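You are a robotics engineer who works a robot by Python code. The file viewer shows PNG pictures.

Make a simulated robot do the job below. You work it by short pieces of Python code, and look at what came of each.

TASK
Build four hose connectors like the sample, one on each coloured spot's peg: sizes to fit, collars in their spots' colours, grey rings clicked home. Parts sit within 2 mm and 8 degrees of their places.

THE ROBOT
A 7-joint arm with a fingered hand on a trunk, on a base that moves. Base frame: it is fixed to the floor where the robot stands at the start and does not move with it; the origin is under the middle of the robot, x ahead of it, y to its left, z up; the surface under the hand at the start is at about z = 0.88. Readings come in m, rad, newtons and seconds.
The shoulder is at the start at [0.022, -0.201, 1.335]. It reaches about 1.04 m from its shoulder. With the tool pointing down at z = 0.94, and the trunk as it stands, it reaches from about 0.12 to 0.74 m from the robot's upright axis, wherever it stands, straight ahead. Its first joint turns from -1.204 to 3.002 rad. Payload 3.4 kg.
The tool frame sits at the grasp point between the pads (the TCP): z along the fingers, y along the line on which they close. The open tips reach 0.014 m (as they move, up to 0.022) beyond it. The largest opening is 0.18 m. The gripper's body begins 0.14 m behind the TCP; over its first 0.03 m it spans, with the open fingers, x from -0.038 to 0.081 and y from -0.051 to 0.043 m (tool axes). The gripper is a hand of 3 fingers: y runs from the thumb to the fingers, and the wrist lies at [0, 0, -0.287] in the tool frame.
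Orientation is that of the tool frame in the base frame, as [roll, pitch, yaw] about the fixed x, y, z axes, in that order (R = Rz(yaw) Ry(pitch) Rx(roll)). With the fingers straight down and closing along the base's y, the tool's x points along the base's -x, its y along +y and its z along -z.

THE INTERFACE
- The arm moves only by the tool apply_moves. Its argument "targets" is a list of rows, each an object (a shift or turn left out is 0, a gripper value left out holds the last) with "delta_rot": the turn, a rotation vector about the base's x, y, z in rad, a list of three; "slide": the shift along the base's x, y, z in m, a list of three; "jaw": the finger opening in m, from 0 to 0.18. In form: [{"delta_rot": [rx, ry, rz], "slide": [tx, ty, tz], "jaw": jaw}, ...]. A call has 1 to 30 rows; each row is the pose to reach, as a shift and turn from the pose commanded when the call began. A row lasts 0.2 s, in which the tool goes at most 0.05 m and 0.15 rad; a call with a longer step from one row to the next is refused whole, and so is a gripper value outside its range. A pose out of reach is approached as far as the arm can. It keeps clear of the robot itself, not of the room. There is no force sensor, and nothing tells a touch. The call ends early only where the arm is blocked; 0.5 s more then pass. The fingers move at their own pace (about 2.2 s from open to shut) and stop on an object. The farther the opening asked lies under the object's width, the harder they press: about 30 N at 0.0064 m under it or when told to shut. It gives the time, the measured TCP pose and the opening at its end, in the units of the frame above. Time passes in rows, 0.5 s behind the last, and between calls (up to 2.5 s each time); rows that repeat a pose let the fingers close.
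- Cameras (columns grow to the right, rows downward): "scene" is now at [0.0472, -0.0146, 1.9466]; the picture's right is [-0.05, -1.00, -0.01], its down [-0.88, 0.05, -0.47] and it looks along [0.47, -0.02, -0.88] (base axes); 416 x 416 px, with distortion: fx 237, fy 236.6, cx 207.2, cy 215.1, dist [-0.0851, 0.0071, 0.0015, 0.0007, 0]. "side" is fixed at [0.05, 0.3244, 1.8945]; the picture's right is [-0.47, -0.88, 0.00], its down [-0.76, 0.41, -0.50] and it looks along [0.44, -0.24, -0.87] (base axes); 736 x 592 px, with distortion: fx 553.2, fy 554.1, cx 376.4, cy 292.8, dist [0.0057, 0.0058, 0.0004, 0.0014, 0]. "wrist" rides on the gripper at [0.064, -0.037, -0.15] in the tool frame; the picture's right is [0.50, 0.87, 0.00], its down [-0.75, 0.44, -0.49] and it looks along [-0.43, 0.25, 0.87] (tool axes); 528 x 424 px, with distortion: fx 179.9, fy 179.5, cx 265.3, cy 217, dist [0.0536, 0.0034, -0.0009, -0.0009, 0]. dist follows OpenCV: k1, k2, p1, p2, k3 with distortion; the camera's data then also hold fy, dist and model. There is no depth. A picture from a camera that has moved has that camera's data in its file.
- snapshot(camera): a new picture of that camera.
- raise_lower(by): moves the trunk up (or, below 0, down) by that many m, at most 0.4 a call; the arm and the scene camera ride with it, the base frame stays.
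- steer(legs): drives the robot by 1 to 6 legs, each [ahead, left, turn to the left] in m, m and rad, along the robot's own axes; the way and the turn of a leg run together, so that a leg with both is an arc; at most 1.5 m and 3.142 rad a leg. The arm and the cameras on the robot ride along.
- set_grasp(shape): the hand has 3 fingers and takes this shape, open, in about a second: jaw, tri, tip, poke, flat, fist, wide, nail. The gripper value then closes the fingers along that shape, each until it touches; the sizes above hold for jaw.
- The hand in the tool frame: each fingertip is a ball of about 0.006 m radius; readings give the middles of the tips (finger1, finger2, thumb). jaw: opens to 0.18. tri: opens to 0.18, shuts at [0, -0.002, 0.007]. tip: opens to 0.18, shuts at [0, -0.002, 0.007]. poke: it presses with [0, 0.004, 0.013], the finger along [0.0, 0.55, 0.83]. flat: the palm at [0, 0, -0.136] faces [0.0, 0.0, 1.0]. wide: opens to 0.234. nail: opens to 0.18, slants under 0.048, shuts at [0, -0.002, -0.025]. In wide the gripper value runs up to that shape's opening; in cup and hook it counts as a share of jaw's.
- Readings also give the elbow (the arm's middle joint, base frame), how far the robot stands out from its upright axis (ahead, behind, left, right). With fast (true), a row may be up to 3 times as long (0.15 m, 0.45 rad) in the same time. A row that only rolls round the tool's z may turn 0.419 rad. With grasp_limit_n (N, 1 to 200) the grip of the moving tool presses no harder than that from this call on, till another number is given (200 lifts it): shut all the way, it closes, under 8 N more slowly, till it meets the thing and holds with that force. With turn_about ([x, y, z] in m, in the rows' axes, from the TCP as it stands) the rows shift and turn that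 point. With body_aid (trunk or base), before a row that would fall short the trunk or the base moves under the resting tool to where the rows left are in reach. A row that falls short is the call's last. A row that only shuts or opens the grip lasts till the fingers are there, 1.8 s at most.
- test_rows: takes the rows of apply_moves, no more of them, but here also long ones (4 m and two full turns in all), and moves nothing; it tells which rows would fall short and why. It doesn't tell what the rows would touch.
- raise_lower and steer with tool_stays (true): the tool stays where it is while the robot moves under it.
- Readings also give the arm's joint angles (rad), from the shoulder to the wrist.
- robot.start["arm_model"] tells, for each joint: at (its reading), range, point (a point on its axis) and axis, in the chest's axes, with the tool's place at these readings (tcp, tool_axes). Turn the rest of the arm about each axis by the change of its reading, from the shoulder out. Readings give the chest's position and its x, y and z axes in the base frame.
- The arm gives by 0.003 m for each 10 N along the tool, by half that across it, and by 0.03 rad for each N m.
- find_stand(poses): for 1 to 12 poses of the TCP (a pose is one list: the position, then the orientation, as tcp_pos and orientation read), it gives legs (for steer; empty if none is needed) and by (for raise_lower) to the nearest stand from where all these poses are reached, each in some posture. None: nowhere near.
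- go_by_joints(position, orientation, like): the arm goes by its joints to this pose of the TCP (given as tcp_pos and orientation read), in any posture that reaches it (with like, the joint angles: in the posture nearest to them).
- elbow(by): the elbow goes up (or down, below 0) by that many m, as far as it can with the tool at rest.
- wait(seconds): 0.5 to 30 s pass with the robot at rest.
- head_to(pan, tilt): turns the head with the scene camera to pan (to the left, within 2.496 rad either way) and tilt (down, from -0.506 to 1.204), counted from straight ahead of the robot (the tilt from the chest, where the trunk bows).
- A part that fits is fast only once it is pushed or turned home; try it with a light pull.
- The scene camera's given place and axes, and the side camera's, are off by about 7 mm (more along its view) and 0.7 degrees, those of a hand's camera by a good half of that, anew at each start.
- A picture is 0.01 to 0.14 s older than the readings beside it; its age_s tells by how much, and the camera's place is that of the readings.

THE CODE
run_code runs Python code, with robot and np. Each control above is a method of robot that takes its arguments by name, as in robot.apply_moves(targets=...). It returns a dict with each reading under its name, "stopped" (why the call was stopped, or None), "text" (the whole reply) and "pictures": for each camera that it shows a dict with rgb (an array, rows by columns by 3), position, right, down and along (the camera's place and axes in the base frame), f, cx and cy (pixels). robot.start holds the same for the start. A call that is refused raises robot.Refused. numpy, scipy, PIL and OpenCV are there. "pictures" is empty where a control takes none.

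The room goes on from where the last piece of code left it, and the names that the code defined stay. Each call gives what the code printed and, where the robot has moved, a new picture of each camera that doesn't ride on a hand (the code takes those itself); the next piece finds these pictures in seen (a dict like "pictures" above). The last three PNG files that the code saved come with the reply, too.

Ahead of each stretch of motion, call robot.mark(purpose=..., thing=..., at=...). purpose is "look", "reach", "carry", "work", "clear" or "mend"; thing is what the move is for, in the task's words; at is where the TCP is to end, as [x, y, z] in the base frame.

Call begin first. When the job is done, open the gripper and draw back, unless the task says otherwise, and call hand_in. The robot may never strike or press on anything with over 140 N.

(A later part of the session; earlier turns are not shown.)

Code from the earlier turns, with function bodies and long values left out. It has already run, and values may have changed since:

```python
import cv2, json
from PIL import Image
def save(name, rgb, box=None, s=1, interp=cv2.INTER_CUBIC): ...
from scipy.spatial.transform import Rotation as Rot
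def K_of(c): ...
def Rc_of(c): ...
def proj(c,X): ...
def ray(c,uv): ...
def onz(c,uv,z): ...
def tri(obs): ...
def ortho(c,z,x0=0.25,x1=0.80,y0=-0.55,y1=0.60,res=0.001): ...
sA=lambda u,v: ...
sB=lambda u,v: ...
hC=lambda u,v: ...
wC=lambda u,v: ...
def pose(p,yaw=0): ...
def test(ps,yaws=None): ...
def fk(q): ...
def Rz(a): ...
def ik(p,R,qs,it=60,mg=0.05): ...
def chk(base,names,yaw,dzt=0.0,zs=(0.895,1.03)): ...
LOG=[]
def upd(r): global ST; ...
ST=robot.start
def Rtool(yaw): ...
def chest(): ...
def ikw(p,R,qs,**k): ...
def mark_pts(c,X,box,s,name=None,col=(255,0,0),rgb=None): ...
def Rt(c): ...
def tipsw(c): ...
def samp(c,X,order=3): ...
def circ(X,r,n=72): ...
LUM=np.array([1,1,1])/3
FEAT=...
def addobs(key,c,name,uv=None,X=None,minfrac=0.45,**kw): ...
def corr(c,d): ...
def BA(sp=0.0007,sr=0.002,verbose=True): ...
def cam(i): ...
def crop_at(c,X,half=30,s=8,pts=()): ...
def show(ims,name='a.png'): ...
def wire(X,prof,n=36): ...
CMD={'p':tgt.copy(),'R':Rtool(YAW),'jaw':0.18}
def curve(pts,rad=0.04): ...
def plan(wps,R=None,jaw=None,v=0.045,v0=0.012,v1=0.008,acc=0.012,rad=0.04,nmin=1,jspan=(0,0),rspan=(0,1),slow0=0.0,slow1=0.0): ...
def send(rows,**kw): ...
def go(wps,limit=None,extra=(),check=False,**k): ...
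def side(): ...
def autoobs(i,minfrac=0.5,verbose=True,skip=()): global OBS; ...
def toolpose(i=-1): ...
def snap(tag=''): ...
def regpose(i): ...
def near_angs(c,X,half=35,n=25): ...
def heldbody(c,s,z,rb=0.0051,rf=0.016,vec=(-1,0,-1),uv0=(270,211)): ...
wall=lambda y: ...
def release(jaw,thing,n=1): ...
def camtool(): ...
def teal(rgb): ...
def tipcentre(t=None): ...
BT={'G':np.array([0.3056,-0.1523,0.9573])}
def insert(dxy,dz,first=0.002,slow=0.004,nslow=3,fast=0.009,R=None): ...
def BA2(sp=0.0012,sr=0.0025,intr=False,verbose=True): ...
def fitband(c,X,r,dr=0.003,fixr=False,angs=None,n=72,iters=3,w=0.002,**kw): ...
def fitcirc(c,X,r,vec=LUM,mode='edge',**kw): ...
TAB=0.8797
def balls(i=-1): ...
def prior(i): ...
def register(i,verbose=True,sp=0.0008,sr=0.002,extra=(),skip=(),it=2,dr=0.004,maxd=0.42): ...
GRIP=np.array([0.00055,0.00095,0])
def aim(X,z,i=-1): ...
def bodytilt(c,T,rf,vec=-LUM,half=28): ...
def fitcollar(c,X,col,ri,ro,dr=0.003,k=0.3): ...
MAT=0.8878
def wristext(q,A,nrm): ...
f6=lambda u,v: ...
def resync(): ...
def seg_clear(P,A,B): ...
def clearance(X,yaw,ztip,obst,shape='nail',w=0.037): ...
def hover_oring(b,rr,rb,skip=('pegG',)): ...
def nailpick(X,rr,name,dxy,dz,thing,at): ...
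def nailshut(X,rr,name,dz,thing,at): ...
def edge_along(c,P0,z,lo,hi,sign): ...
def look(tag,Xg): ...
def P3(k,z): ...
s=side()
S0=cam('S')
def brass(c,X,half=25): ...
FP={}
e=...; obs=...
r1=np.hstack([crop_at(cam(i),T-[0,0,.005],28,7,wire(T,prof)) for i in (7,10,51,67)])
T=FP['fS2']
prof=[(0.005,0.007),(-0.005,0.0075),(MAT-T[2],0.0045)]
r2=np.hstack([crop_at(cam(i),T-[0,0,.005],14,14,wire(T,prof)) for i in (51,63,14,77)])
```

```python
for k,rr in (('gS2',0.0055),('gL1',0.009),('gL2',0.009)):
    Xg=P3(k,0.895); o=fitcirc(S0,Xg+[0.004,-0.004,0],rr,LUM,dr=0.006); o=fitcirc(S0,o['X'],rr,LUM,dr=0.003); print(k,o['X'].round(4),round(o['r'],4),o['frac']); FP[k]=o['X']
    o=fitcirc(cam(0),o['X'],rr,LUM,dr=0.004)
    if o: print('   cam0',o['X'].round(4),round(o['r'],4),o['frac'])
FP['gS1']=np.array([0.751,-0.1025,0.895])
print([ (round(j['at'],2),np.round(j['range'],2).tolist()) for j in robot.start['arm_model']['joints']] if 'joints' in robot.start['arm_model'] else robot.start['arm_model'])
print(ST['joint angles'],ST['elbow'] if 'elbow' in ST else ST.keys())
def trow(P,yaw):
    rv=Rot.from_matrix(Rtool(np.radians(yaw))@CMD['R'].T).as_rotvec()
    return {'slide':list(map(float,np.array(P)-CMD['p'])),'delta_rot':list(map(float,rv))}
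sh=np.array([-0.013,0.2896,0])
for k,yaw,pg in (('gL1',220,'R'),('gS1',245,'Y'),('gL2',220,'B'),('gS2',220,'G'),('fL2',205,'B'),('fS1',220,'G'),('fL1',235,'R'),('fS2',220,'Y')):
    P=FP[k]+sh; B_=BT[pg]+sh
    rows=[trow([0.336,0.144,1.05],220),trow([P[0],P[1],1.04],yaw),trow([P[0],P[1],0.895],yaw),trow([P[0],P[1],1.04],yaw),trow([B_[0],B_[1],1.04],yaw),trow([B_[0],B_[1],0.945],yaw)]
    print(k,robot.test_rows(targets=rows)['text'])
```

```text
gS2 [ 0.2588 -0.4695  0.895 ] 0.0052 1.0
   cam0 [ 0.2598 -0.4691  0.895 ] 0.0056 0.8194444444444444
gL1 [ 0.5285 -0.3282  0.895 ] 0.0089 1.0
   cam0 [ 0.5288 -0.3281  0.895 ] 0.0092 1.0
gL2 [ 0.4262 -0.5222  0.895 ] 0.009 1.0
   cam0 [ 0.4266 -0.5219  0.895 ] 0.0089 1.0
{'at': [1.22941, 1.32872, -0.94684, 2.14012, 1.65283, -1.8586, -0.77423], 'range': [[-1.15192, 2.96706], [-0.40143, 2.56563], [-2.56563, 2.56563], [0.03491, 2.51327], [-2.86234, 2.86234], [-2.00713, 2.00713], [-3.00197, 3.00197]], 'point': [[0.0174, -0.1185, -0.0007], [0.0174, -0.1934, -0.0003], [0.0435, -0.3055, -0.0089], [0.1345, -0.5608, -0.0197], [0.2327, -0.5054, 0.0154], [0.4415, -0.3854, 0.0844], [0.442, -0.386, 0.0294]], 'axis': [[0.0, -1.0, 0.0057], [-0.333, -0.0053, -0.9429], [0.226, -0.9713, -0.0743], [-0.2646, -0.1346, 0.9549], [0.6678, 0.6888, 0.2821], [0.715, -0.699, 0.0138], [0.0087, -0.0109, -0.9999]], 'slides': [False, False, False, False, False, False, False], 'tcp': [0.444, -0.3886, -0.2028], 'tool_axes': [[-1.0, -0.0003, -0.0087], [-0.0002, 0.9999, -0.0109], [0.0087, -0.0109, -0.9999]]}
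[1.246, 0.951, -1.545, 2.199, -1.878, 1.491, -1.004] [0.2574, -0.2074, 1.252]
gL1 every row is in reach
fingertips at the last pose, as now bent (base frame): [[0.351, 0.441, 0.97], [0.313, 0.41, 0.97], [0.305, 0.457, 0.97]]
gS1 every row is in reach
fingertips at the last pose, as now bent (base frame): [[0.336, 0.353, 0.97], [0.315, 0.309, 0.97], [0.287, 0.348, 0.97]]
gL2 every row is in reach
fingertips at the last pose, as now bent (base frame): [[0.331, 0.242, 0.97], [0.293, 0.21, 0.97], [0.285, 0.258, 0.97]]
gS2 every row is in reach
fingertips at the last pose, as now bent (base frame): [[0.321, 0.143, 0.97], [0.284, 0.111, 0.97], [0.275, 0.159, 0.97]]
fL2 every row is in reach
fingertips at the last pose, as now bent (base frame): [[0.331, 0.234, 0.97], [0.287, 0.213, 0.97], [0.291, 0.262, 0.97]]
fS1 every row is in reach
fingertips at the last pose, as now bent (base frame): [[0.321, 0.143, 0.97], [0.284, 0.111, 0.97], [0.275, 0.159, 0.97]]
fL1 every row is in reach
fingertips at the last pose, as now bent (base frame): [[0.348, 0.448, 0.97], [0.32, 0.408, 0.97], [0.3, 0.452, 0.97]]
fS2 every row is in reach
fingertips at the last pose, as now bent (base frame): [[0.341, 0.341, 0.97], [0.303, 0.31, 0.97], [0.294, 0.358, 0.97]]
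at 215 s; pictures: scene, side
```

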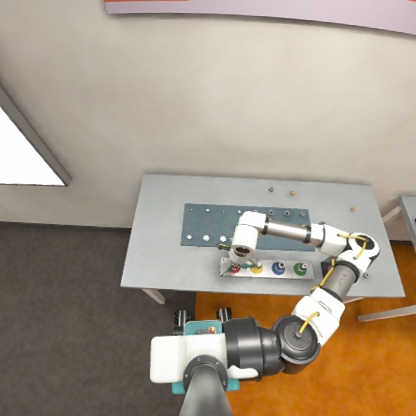

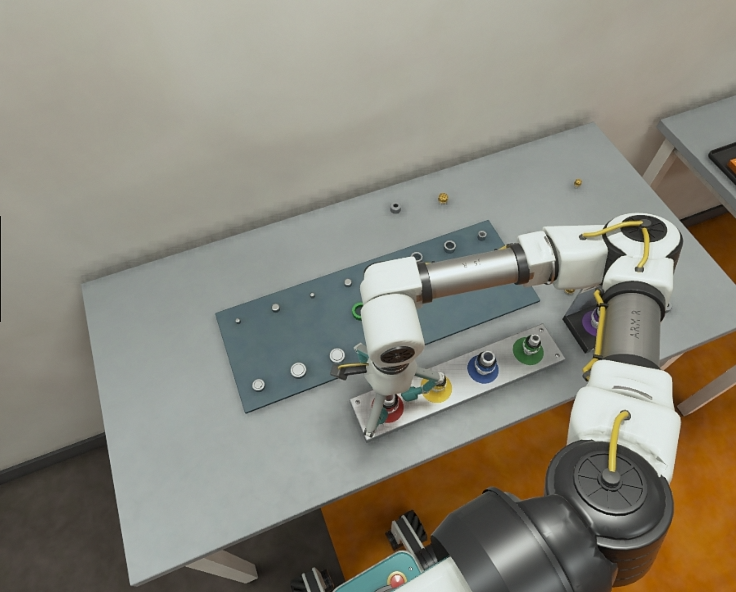

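```python
robot.mark(purpose='clear',thing='red connector',at=[0.50,-0.01,1.02])
go([np.r_[CMD['p'][:2],1.01],[0.50,-0.01,1.02]],R=Rtool(np.radians(220)),v=0.045,v0=0.012,v1=0.015,rad=0.035,check=True,limit=30)
robot.mark(purpose='reach',thing='large grey ring',at=[0.5286,-0.3282,0.896])
upd(robot.set_grasp(shape='jaw')); CMD['jaw']=0.18
r=upd(robot.steer(legs=[[0.0135,-0.2896,0.002]])); print(r['text'][:900])
c=resync(); register(-1); c=cam(-1)
save('a.png',c['rgb'],s=2.5)
```

```text
t 217.9 n 9 cmd [ 0.5  -0.01  1.02] err mm [-1.   1.   1.7] mrad [ 0.  4. -2.] w 0.0447 tips [[24.8, 14.2, -24.7], [-24.7, 14.0, -25.0], [-0.2, -27.2, -24.8]]
time_s: 221.5
tcp_pos: [0.5156, -0.3017, 1.02]
orientation: [-3.138, 0.001, 0.697]
width: 0.1793
shape: jaw
fingertips: [[0.0836, 0.049, 0.0062], [-0.0842, 0.0478, 0.0068], [-0.0001, -0.096, 0.0071]]
joint angles: [1.422, 1.094, -1.422, 1.707, -1.641, 1.593, -1.656]
elbow: [0.2405, -0.5254, 1.3039]
trunk travel left (down, up): [-0.437, 0.105]
robot x, y, heading: [0.0096, -0.0007, 0.007]
stands out: [0.602, 0.272, 0.246, 0.61]
chest position: [0.0197, -0.0078, 1.332]
chest axes: [[0.9999, 0.005, -0.009], [-0.0049, 1.0, 0.0055], [0.0091, -0.0054, 0.9999]]
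head pan, tilt: [-0.051, 1.08]
sync [ 0.5146 -0.3015  1.0203] [-3.1378e+00  1.8000e-03  6.9620e-01]
reg 106 {'pegG': 0.81} rms px 0.16 true-cmd [-0.5 -0.4  0.5] [-0.3  1.3  0.7]
at 222 s; pictures: scene, side, a.png
```

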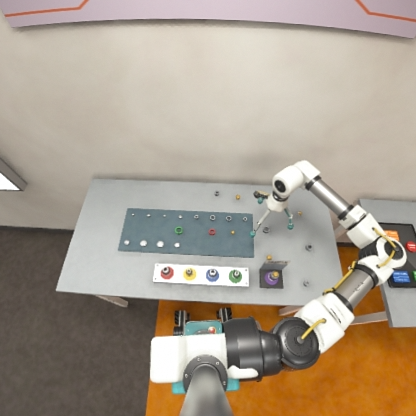

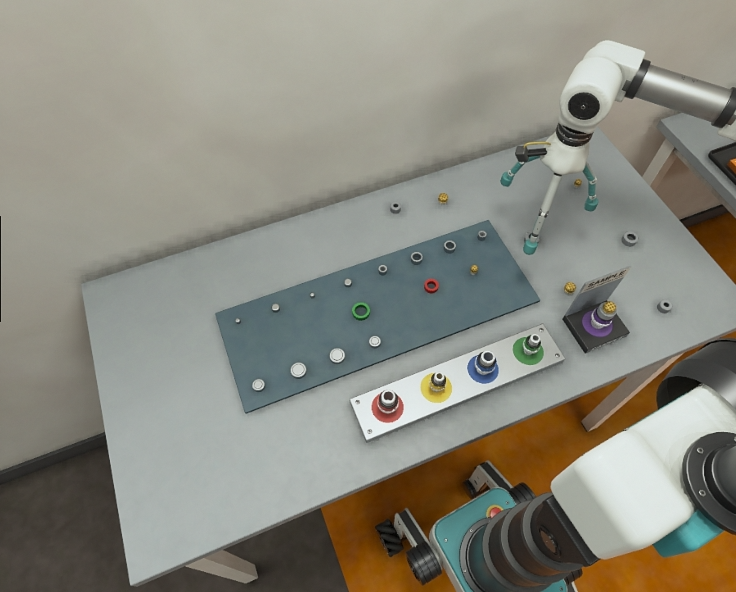

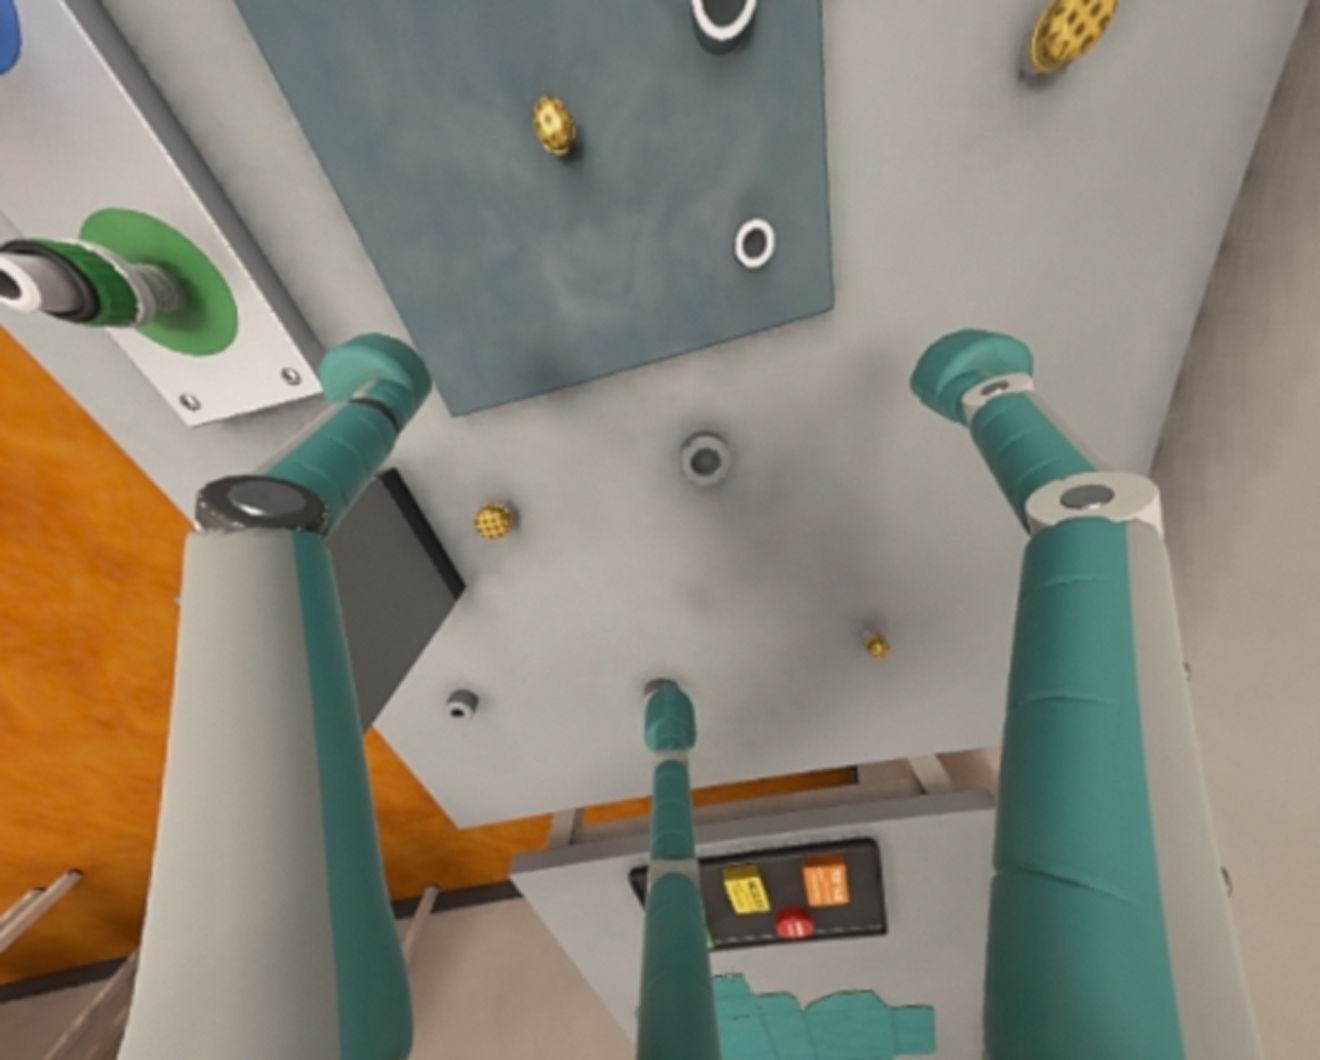

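```python
o=fitcirc(c,FP['gL1'],0.009,LUM,dr=0.004); print(o['X'],o['r'],o['frac'])
X=(o['X']+FP['gL1'])/2
YW=220
ZG=TAB+0.0165
a=np.r_[X[:2]-(Rtool(np.radians(YW))@GRIP)[:2]-np.array([-0.0005,0.0003]),ZG]
go([np.r_[a[:2],0.96],a],R=Rtool(np.radians(YW)),jaw=0.050,v=0.02,v0=0.012,v1=0.006,acc=0.006,rad=0.03,check=True)
def ringlook(tag,z,rr,skip=(),Xg=None,R_out=None):
    c=snap(tag); register(-1,skip=skip); c=cam(-1); p,R=regpose(len(LOG)-1)
    if z is None: z=p[2]-0.001
    Xg=np.r_[(p+R@GRIP)[:2],z] if Xg is None else np.r_[Xg[:2],z]
    o=fitcirc(c,Xg,rr,LUM,dr=0.004); o=fitcirc(c,o['X'],rr,LUM,dr=0.002)
    print(tag,'hole',o['X'].round(4),'r',round(o['r'],4),round(o['frac'],2),o['uv'].round(1),'tcp',p.round(4),'tool off',(R.T@(o['X']-p)*1000).round(1),'tips',(tipcentre()[0]*1000).round(1),round(tipcentre()[1]*1000,1))
    return c,p,R,o
def ringprof(rr): ro=rr+0.007; return [(0,rr),(0,ro-0.0018),(-0.0018,ro),(-0.0155,ro)]
c,p,R,o=ringlook('at gL1',TAB+0.0155,0.009,Xg=X)
show([crop_at(c,o['X'],40,10,wire(o['X'],ringprof(0.009)))],'a.png')
```

```text
[ 0.53010559 -0.32765128  0.895     ] 0.009114962207676502 1.0
t 224.5 n 8 cmd [ 0.5288 -0.3279  0.8962] err mm [ 0.2  1.5 -0.1] mrad [ 0.  4. -1.] w 0.0501 tips [[27.5, 16.4, 7.2], [-28.1, 16.1, 7.1], [0.4, -32.3, 7.0]]
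reg 107 {} rms px 0.00 true-cmd [-0.6  1.4  0.1] [ 0.6  4.3 -2.3]
at gL1 hole [ 0.5279 -0.3246  0.8952] r 0.009 0.81 [265.7 208. ] tcp [ 0.5282 -0.3265  0.8963] tool off [ 1.  -1.6  1.1] tips [-0.2 -0.1  7.1] 32.2
at 225 s; pictures: scene, side, a.png
```

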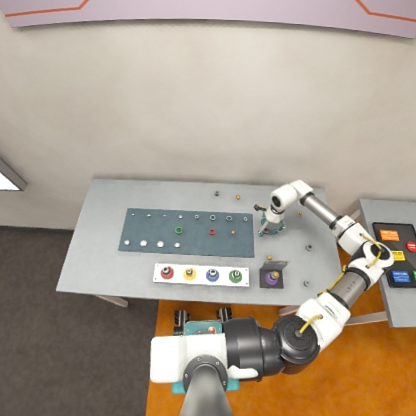

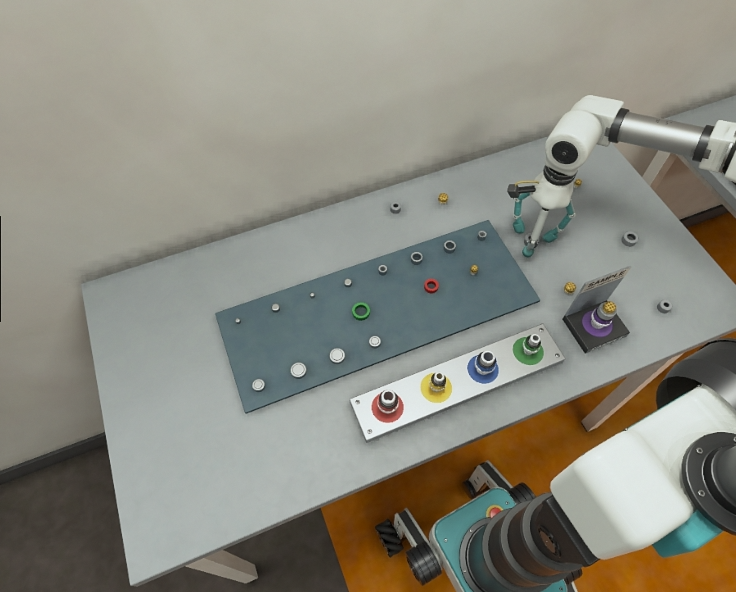

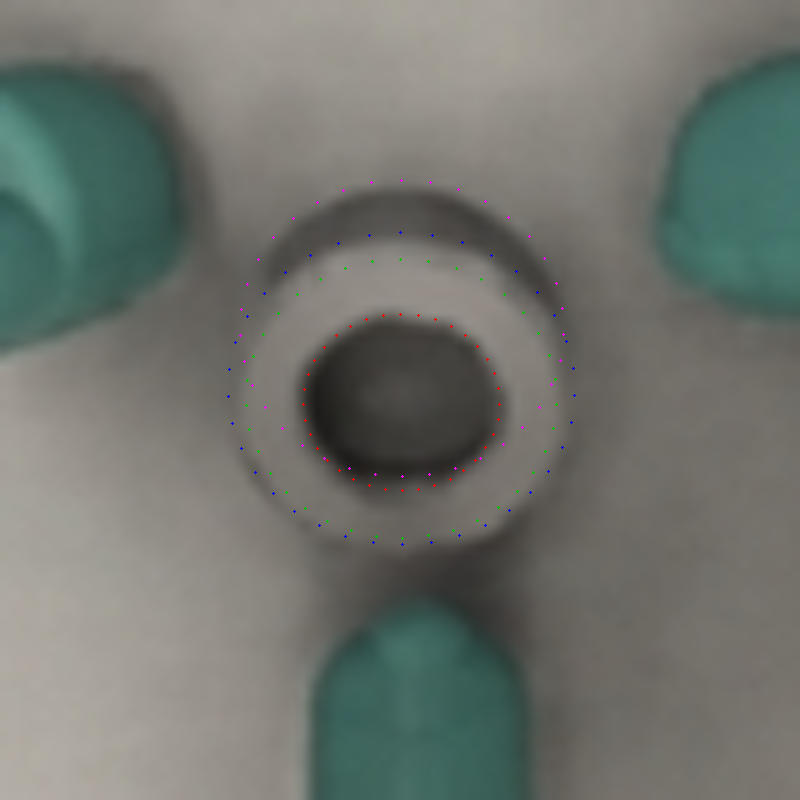

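```python
d=R@np.array([0.0,-0.0018,0]); 
r=send([{'slide':[float(d[0]),float(d[1]),0]},{'slide':[float(d[0]),float(d[1]),0],'jaw':0.0}],grasp_limit_n=25)
c,p,R,o=ringlook('closed gL1',TAB+0.0155,0.009)
show([crop_at(c,o['X'],40,10,wire(o['X'],ringprof(0.009)))],'a.png')
```

```text
t 226.3 n 2 cmd [ 0.5276 -0.3265  0.8962] err mm [-0.9  1.5  0.6] mrad [ 1.  2. -1.] w 0.0289 tips [[16.3, 9.3, 8.3], [-17.6, 11.3, 7.0], [-0.2, -17.7, 6.3]]
reg 108 {} rms px 0.00 true-cmd [-0.7  1.2  0.4] [ 1.6  3.  -1.6]
closed gL1 hole [ 0.5281 -0.3274  0.8952] r 0.0089 0.94 [268.6 210.9] tcp [ 0.5269 -0.3253  0.8966] tool off [-0.4  2.4  1.4] tips [-1.2  1.4  7.2] 19.2
at 226 s; pictures: scene, side, a.png
```

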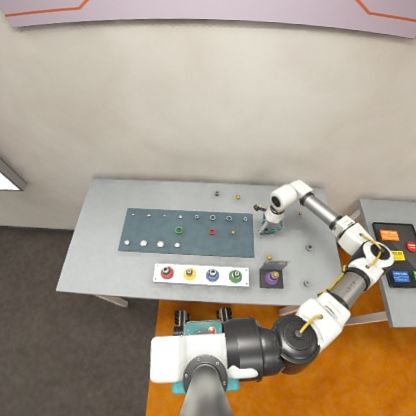

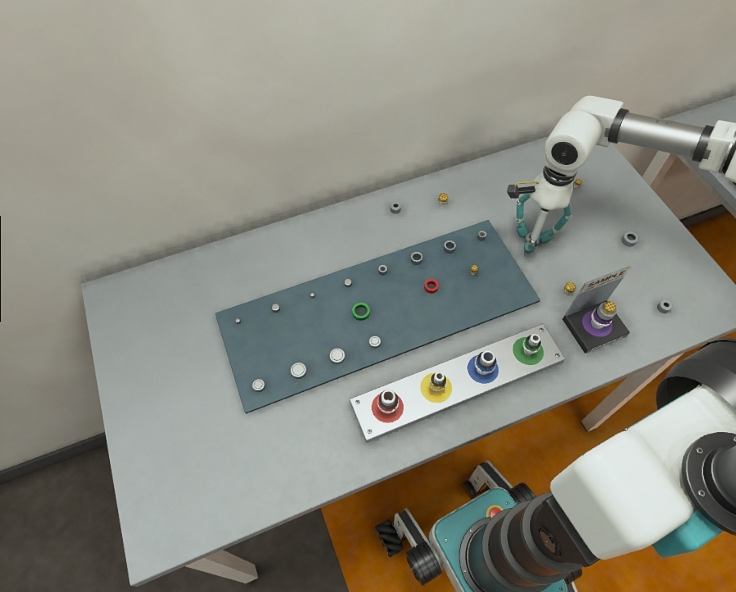

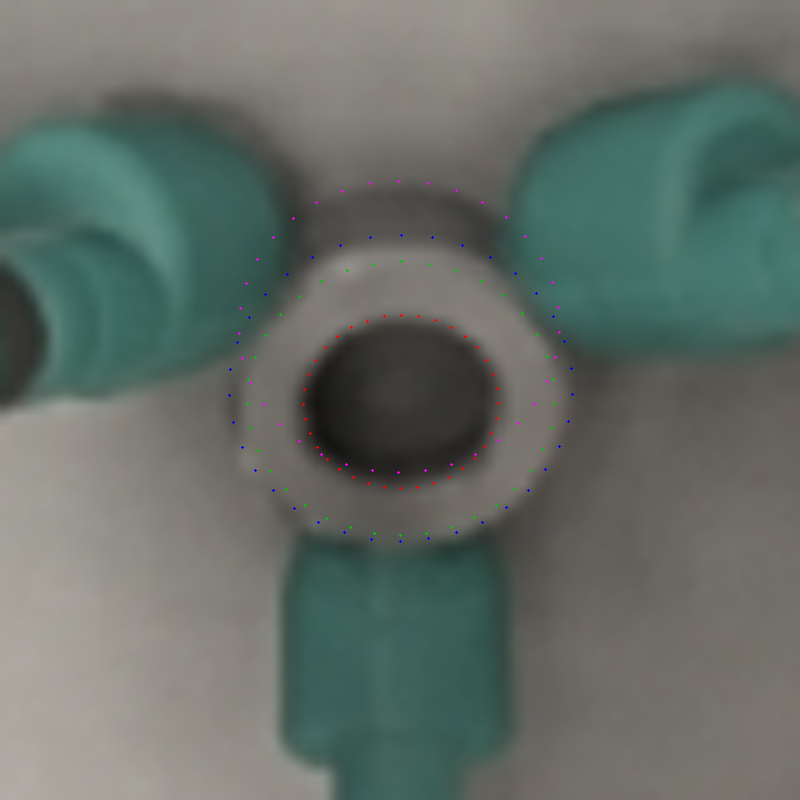

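```python
def ringfit(c,Xg,rr):
    o=fitcirc(c,Xg,rr,LUM,dr=0.004)
    for _ in range(2): o=fitcirc(c,o['X'],o['r'],LUM,dr=0.0015,angs=near_angs(c,o['X'],105,43))
    return o
def ringlook(tag,z,rr,skip=(),Xg=None,dz=-0.0012):
    c=snap(tag); register(-1,skip=skip); c=cam(-1); p,R=regpose(len(LOG)-1)
    if z is None: z=p[2]+dz
    Xg=np.r_[(p+R@GRIP)[:2],z] if Xg is None else np.r_[Xg[:2],z]
    o=ringfit(c,Xg,rr)
    print(tag,'hole',o['X'].round(4),'r',round(o['r'],4),round(o['frac'],2),o['uv'].round(1),'tcp',p.round(4),'tool off',(R.T@(o['X']-p)*1000).round(1),'tips',(tipcentre()[0]*1000).round(1),round(tipcentre()[1]*1000,1))
    return c,p,R,o
def ringprof(rr): ro=rr+0.0068; return [(0,rr),(0,ro-0.0018),(-0.0018,ro),(-0.0155,ro)]
o=ringfit(c,o['X'],0.009); off=o['X']-p; print(o['X'],o['r'],o['uv'],off)
b=BT['R']; h=np.r_[b[:2]-off[:2]-np.array([-0.0007,0.0002]),0.979]
robot.mark(purpose='carry',thing='large grey ring',at=[float(h[0]),float(h[1]),0.960])
go([np.r_[CMD['p'][:2],0.98],np.r_[h[:2]+[0.02,-0.04],1.0],np.r_[h[:2],1.0],h],v=0.048,v0=0.012,v1=0.005,acc=0.01,rad=0.04,check=True)
c,p,R,o=ringlook('gL1 over R',None,0.009,dz=off[2]); s=side()
ww=wire(o['X'],ringprof(0.009))[::3]+wire(b,[(0,0.012),(0.9418-0.9575,0.0153)])
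show([crop_at(c,o['X'],36,10,ww),crop_at(s,o['X'],20,18,ww)],'a.png'); print(b)
```

```text
[ 0.52803296 -0.3278692   0.8952    ] 0.00921542295647565 [268.75262777 211.37610524] [ 0.00116828 -0.00258979 -0.00142194]
t 230.0 n 16 cmd [0.3344 0.148  0.979 ] err mm [0.1 1.8 0.1] mrad [ 0.  4. -1.] w 0.0278 tips [[16.7, 10.1, 6.7], [-17.6, 11.3, 7.0], [-0.2, -17.7, 6.3]]
reg 109 {'pegR': 0.46, 'pegY': 0.44, 'pegB': 0.71, 'disc2': 1.0, 'disc3': 1.0} rms px 0.19 true-cmd [-1.2  1.8 -0.2] [-0.8  4.7 -3.4]
gL1 over R hole [0.334  0.1473 0.9774] r 0.0101 0.86 [268.2 211.4] tcp [0.3332 0.1497 0.9788] tool off [-1.   2.3  1.4] tips [-0.8  1.7  6.7] 19.4
[0.3349 0.1456 0.9575]
at 230 s; pictures: scene, side, a.png
```

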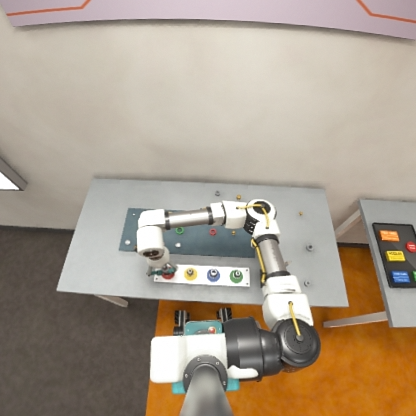

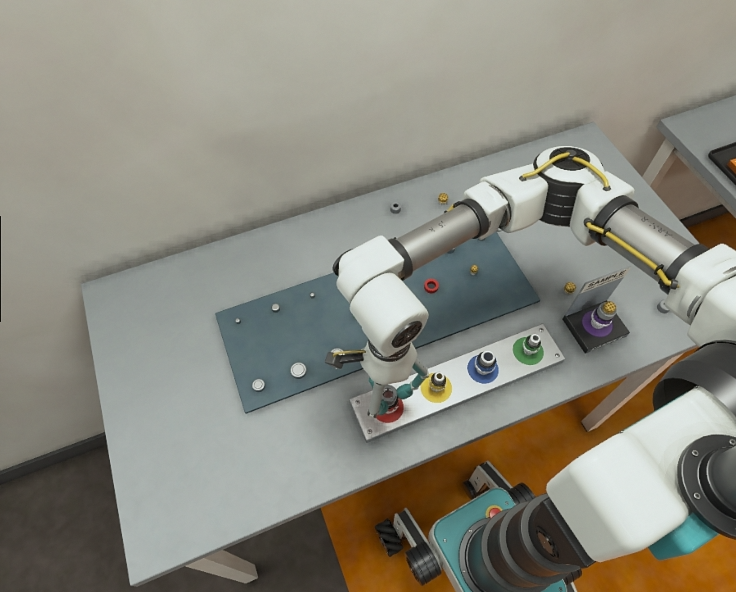

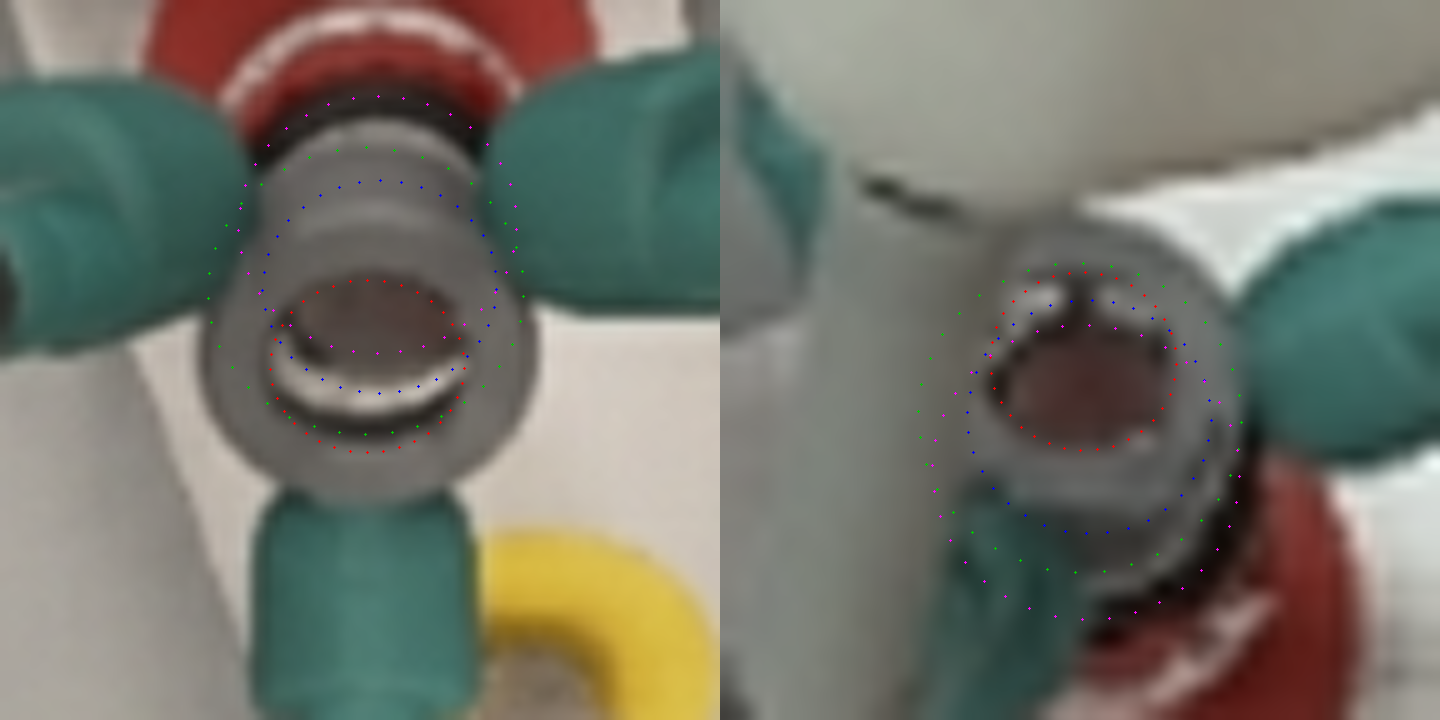

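```python
insert((0.0003,-0.0011),0.011,first=0.002,slow=0.003)
c,p,R,o=ringlook('gL1 started',None,0.009,dz=off[2]); s=side()
G_=p+off
ww=wire(G_,ringprof(0.009))[::3]+wire(b,[(0,0.012),(0.9418-0.9575,0.0153)])
show([crop_at(c,G_,36,10,ww),crop_at(s,G_,20,18,ww)],'a.png'); print(b,G_)
```

```text
t 231.3 n 4 cmd [0.3347 0.1469 0.968 ] err mm [-1.5  1.6  1.1] mrad [ 0.  4. -0.] w 0.0278 tips [[16.7, 10.1, 6.7], [-17.6, 11.3, 7.0], [-0.2, -17.7, 6.3]]
reg 110 {'pegR': 0.43, 'pegY': 0.46, 'pegB': 0.68, 'disc2': 1.0, 'disc3': 1.0} rms px 0.20 true-cmd [-2.1  1.9  0.5] [ 1.7  5.6 -3. ]
gL1 started hole [0.3336 0.1469 0.9671] r 0.0095 0.93 [268.4 210.8] tcp [0.3326 0.1488 0.9685] tool off [-0.5  2.1  1.4] tips [-0.8  1.7  6.7] 19.4
[0.3349 0.1456 0.9575] [0.3337604  0.1461924  0.96710119]
at 231 s; pictures: scene, side, a.png
```

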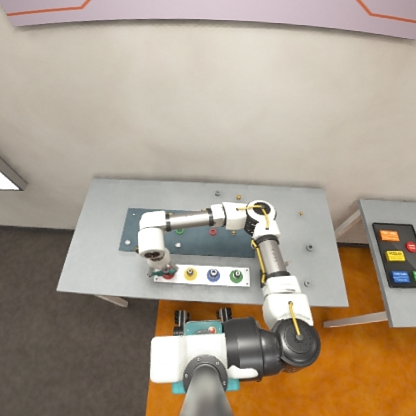

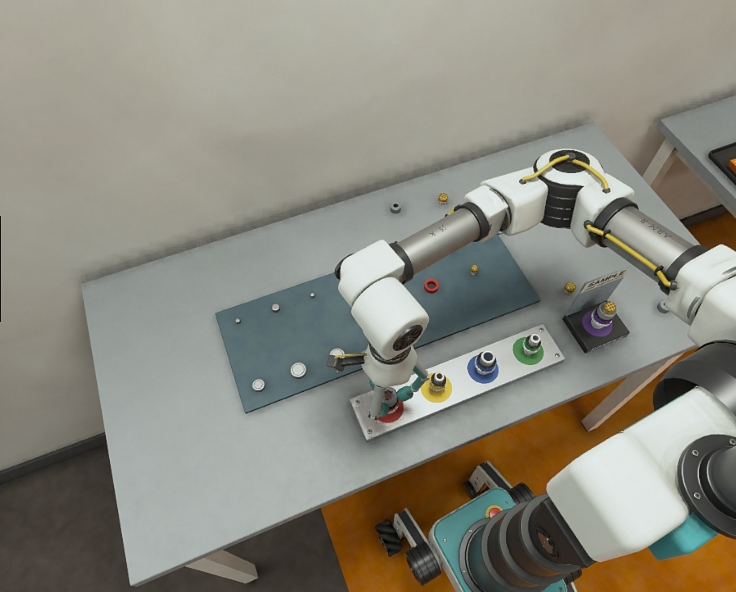

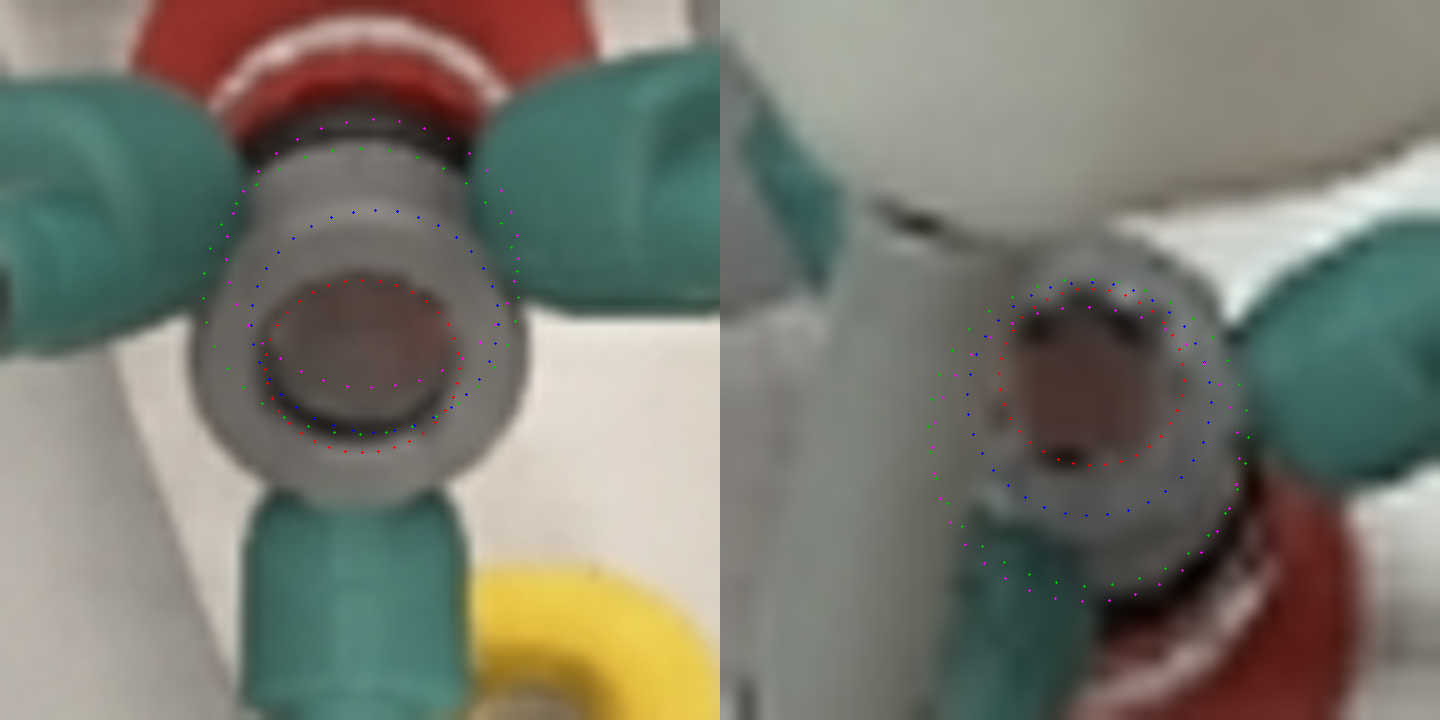

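```python
robot.mark(purpose='work',thing='large grey ring',at=[float(CMD['p'][0]),float(CMD['p'][1]),0.9605])
send([{'slide':[0.001,-0.0008,-z]} for z in (0.003,0.006,0.0085,0.0105)])
def ringshow(tag,b,rr,rs,ro):
    c,p,R,o=ringlook(tag,None,rr,dz=off[2]); s=side()
    G_=np.r_[b[:2],0.9593]
    ww=wire(G_,ringprof(rr))[::3]+wire(b,[(0.9418-0.9575,ro)])
    show([crop_at(c,G_,36,10,ww),crop_at(s,G_,20,18,ww)],'a.png'); return c,p,R,o
c,p,R,o=ringshow('gL1 pressed',b,0.009,0.012,0.0153)
```

```text
t 232.6 n 4 cmd [0.3357 0.1461 0.9575] err mm [-0.4  1.8  3.5] mrad [-0.  1. -0.] w 0.0281 tips [[14.1, 10.2, 5.9], [-17.9, 10.5, 6.3], [-0.2, -17.7, 6.3]]
reg 111 {'pegR': 0.4, 'pegY': 0.4, 'pegB': 0.68, 'disc2': 1.0, 'disc3': 1.0} rms px 0.19 true-cmd [-1.8  2.2  3.2] [ 0.7  3.9 -3. ]
gL1 pressed hole [0.3345 0.1455 0.9592] r 0.0102 0.91 [268.2 211.8] tcp [0.334  0.1483 0.9607] tool off [-1.4  2.5  1.4] tips [-2.   0.8  6.2] 18.6
at 233 s; pictures: scene, side, a.png
```

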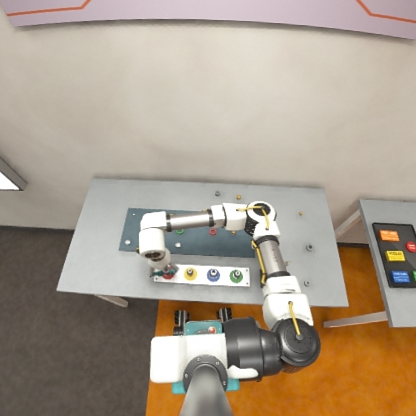

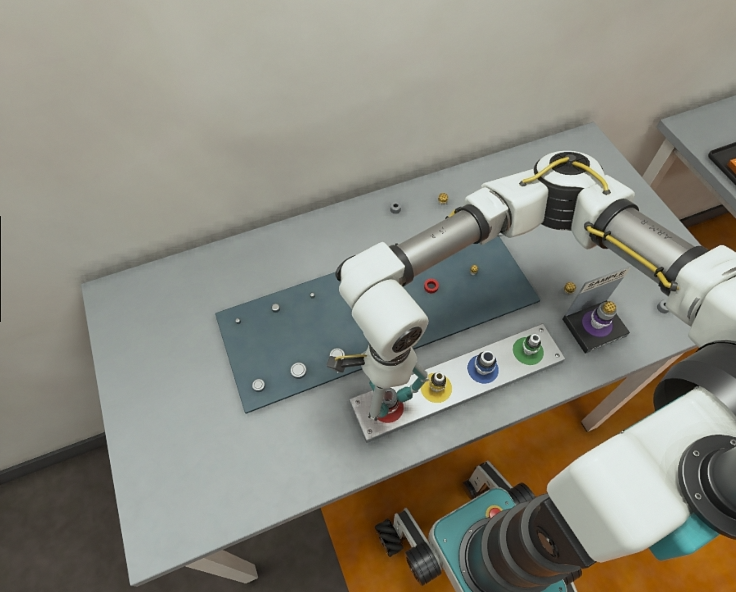

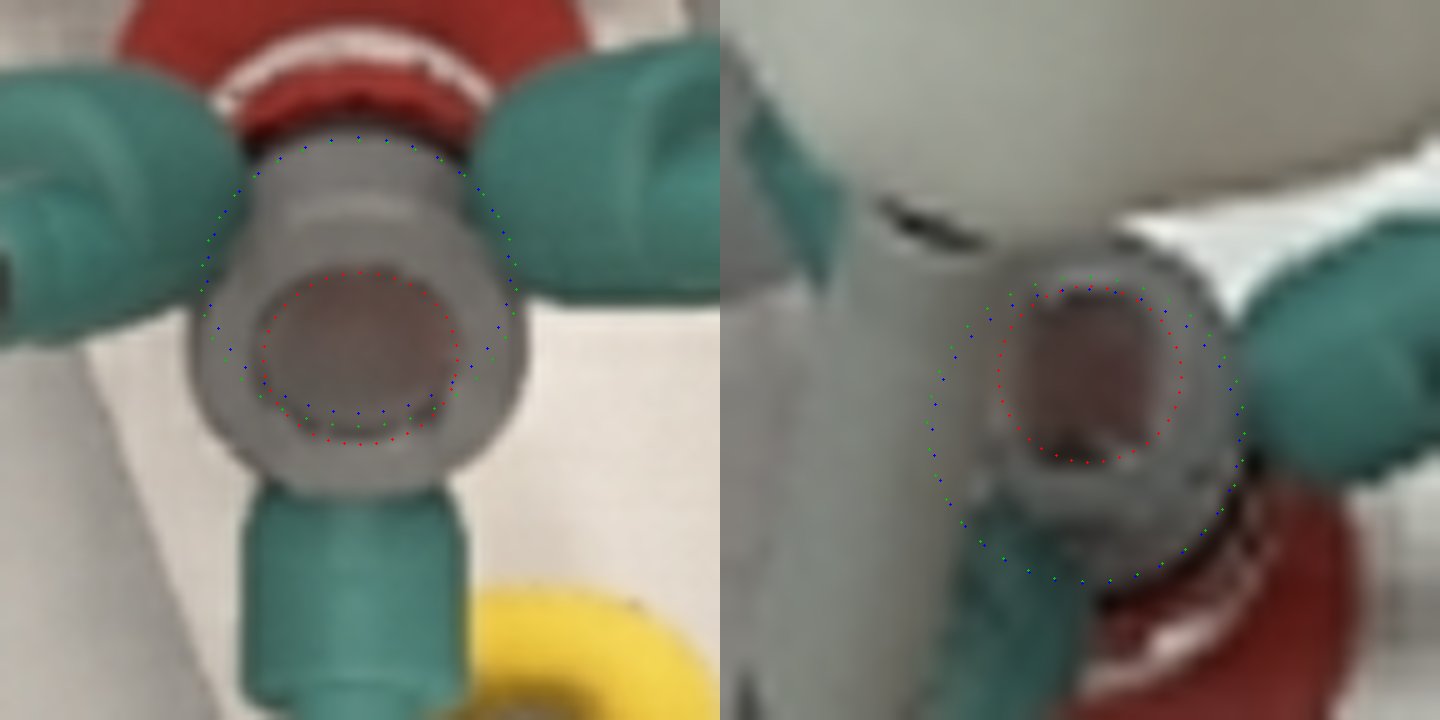

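```python
send([{'slide':[0,0,-z]} for z in (0.0025,0.005)])
c,p,R,o=ringshow('gL1 pressed2',b,0.009,0.012,0.0153)
```

```text
t 233.4 n 2 cmd [0.3357 0.1461 0.9525] err mm [-1.3  2.1  7.1] mrad [3. 2. 1.] w 0.0283 tips [[14.1, 10.2, 5.9], [-17.9, 10.5, 6.3], [-0.2, -17.7, 6.3]]
reg 112 {'pegR': 0.4, 'pegY': 0.43, 'pegB': 0.68, 'disc2': 1.0} rms px 0.20 true-cmd [-1.7  2.5  7.3] [ 1.9  3.2 -2.4]
gL1 pressed2 hole [0.3345 0.1453 0.9584] r 0.0102 0.98 [268.3 212.3] tcp [0.334  0.1486 0.9598] tool off [-1.8  2.9  1.4] tips [-2.   0.8  6.2] 18.6
at 233 s; pictures: scene, side, a.png
```

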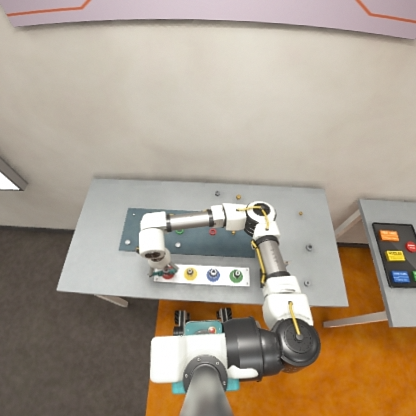

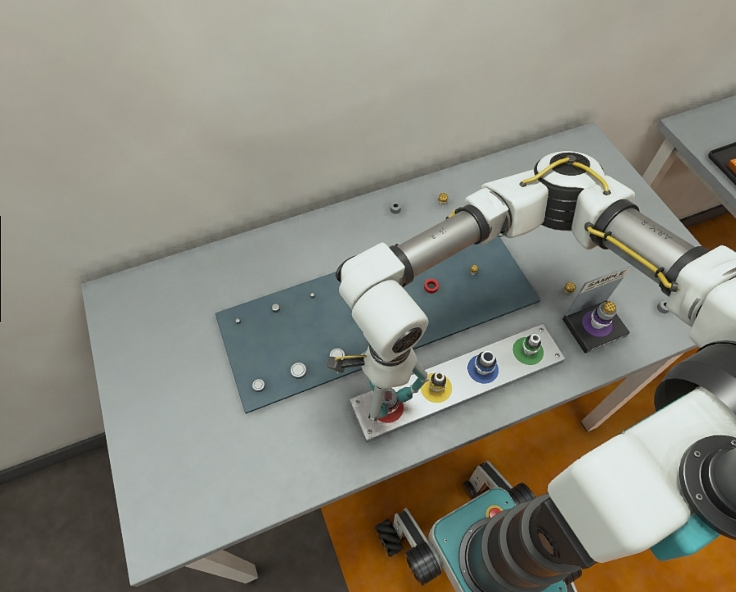

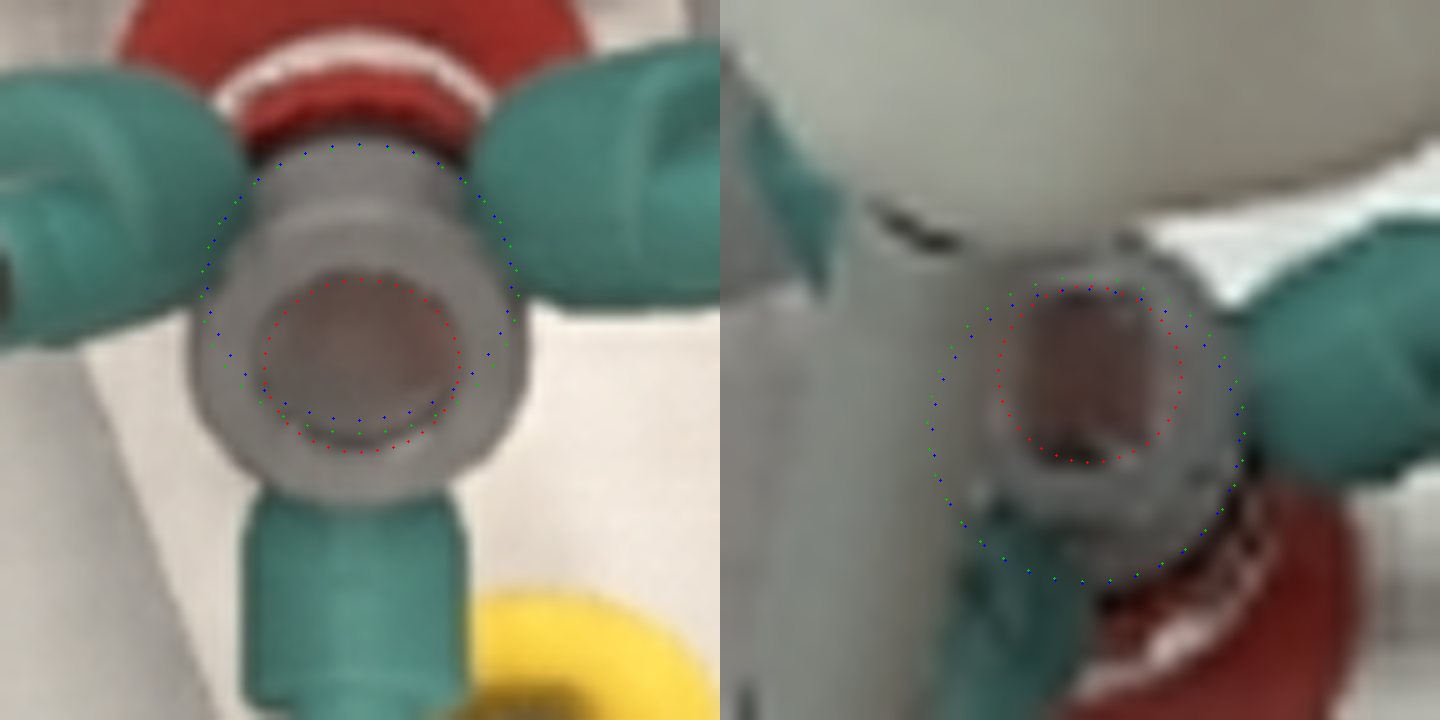

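```python
def strip(ids,half=26,s=12,uv=(268,200)):
    return [cv2.resize(LOG[i]['rgb'][uv[1]-half:uv[1]+half,uv[0]-18:uv[0]+18],None,fx=s,fy=s,interpolation=cv2.INTER_CUBIC) for i in ids]
def vprof(i,u0=266,u1=271,v0=170,v1=226):
    return LOG[i]['rgb'][v0:v1,u0:u1].astype(float).mean(1)
z0=CMD['p'][2]
send([{'slide':[0,0,z-z0]} for z in (0.958,0.962,0.965)])
c,p,R,o=ringshow('gL1 pulled',b,0.009,0.012,0.0153)
show(strip([110,111,112,len(LOG)-1]),'b.png')
```

```text
t 234.5 n 3 cmd [0.3357 0.1461 0.965 ] err mm [-1.2  1.9  1.4] mrad [ 2.  3. -1.] w 0.0283 tips [[15.0, 10.3, 6.2], [-19.0, 9.9, 6.1], [-0.2, -17.7, 6.3]]
reg 113 {'pegR': 0.43, 'pegY': 0.53, 'pegB': 0.71, 'disc2': 1.0, 'disc3': 1.0} rms px 0.20 true-cmd [-2.6  2.1  0.8] [ 1.4  3.7 -3.5]
gL1 pulled hole [0.3333 0.146  0.9644] r 0.0095 0.88 [267.6 211.3] tcp [0.3331 0.1482 0.9658] tool off [-1.3  1.8  1.4] tips [-1.9  1.3  6.2] 19.1
at 235 s; pictures: scene, side, a.png, b.png
```

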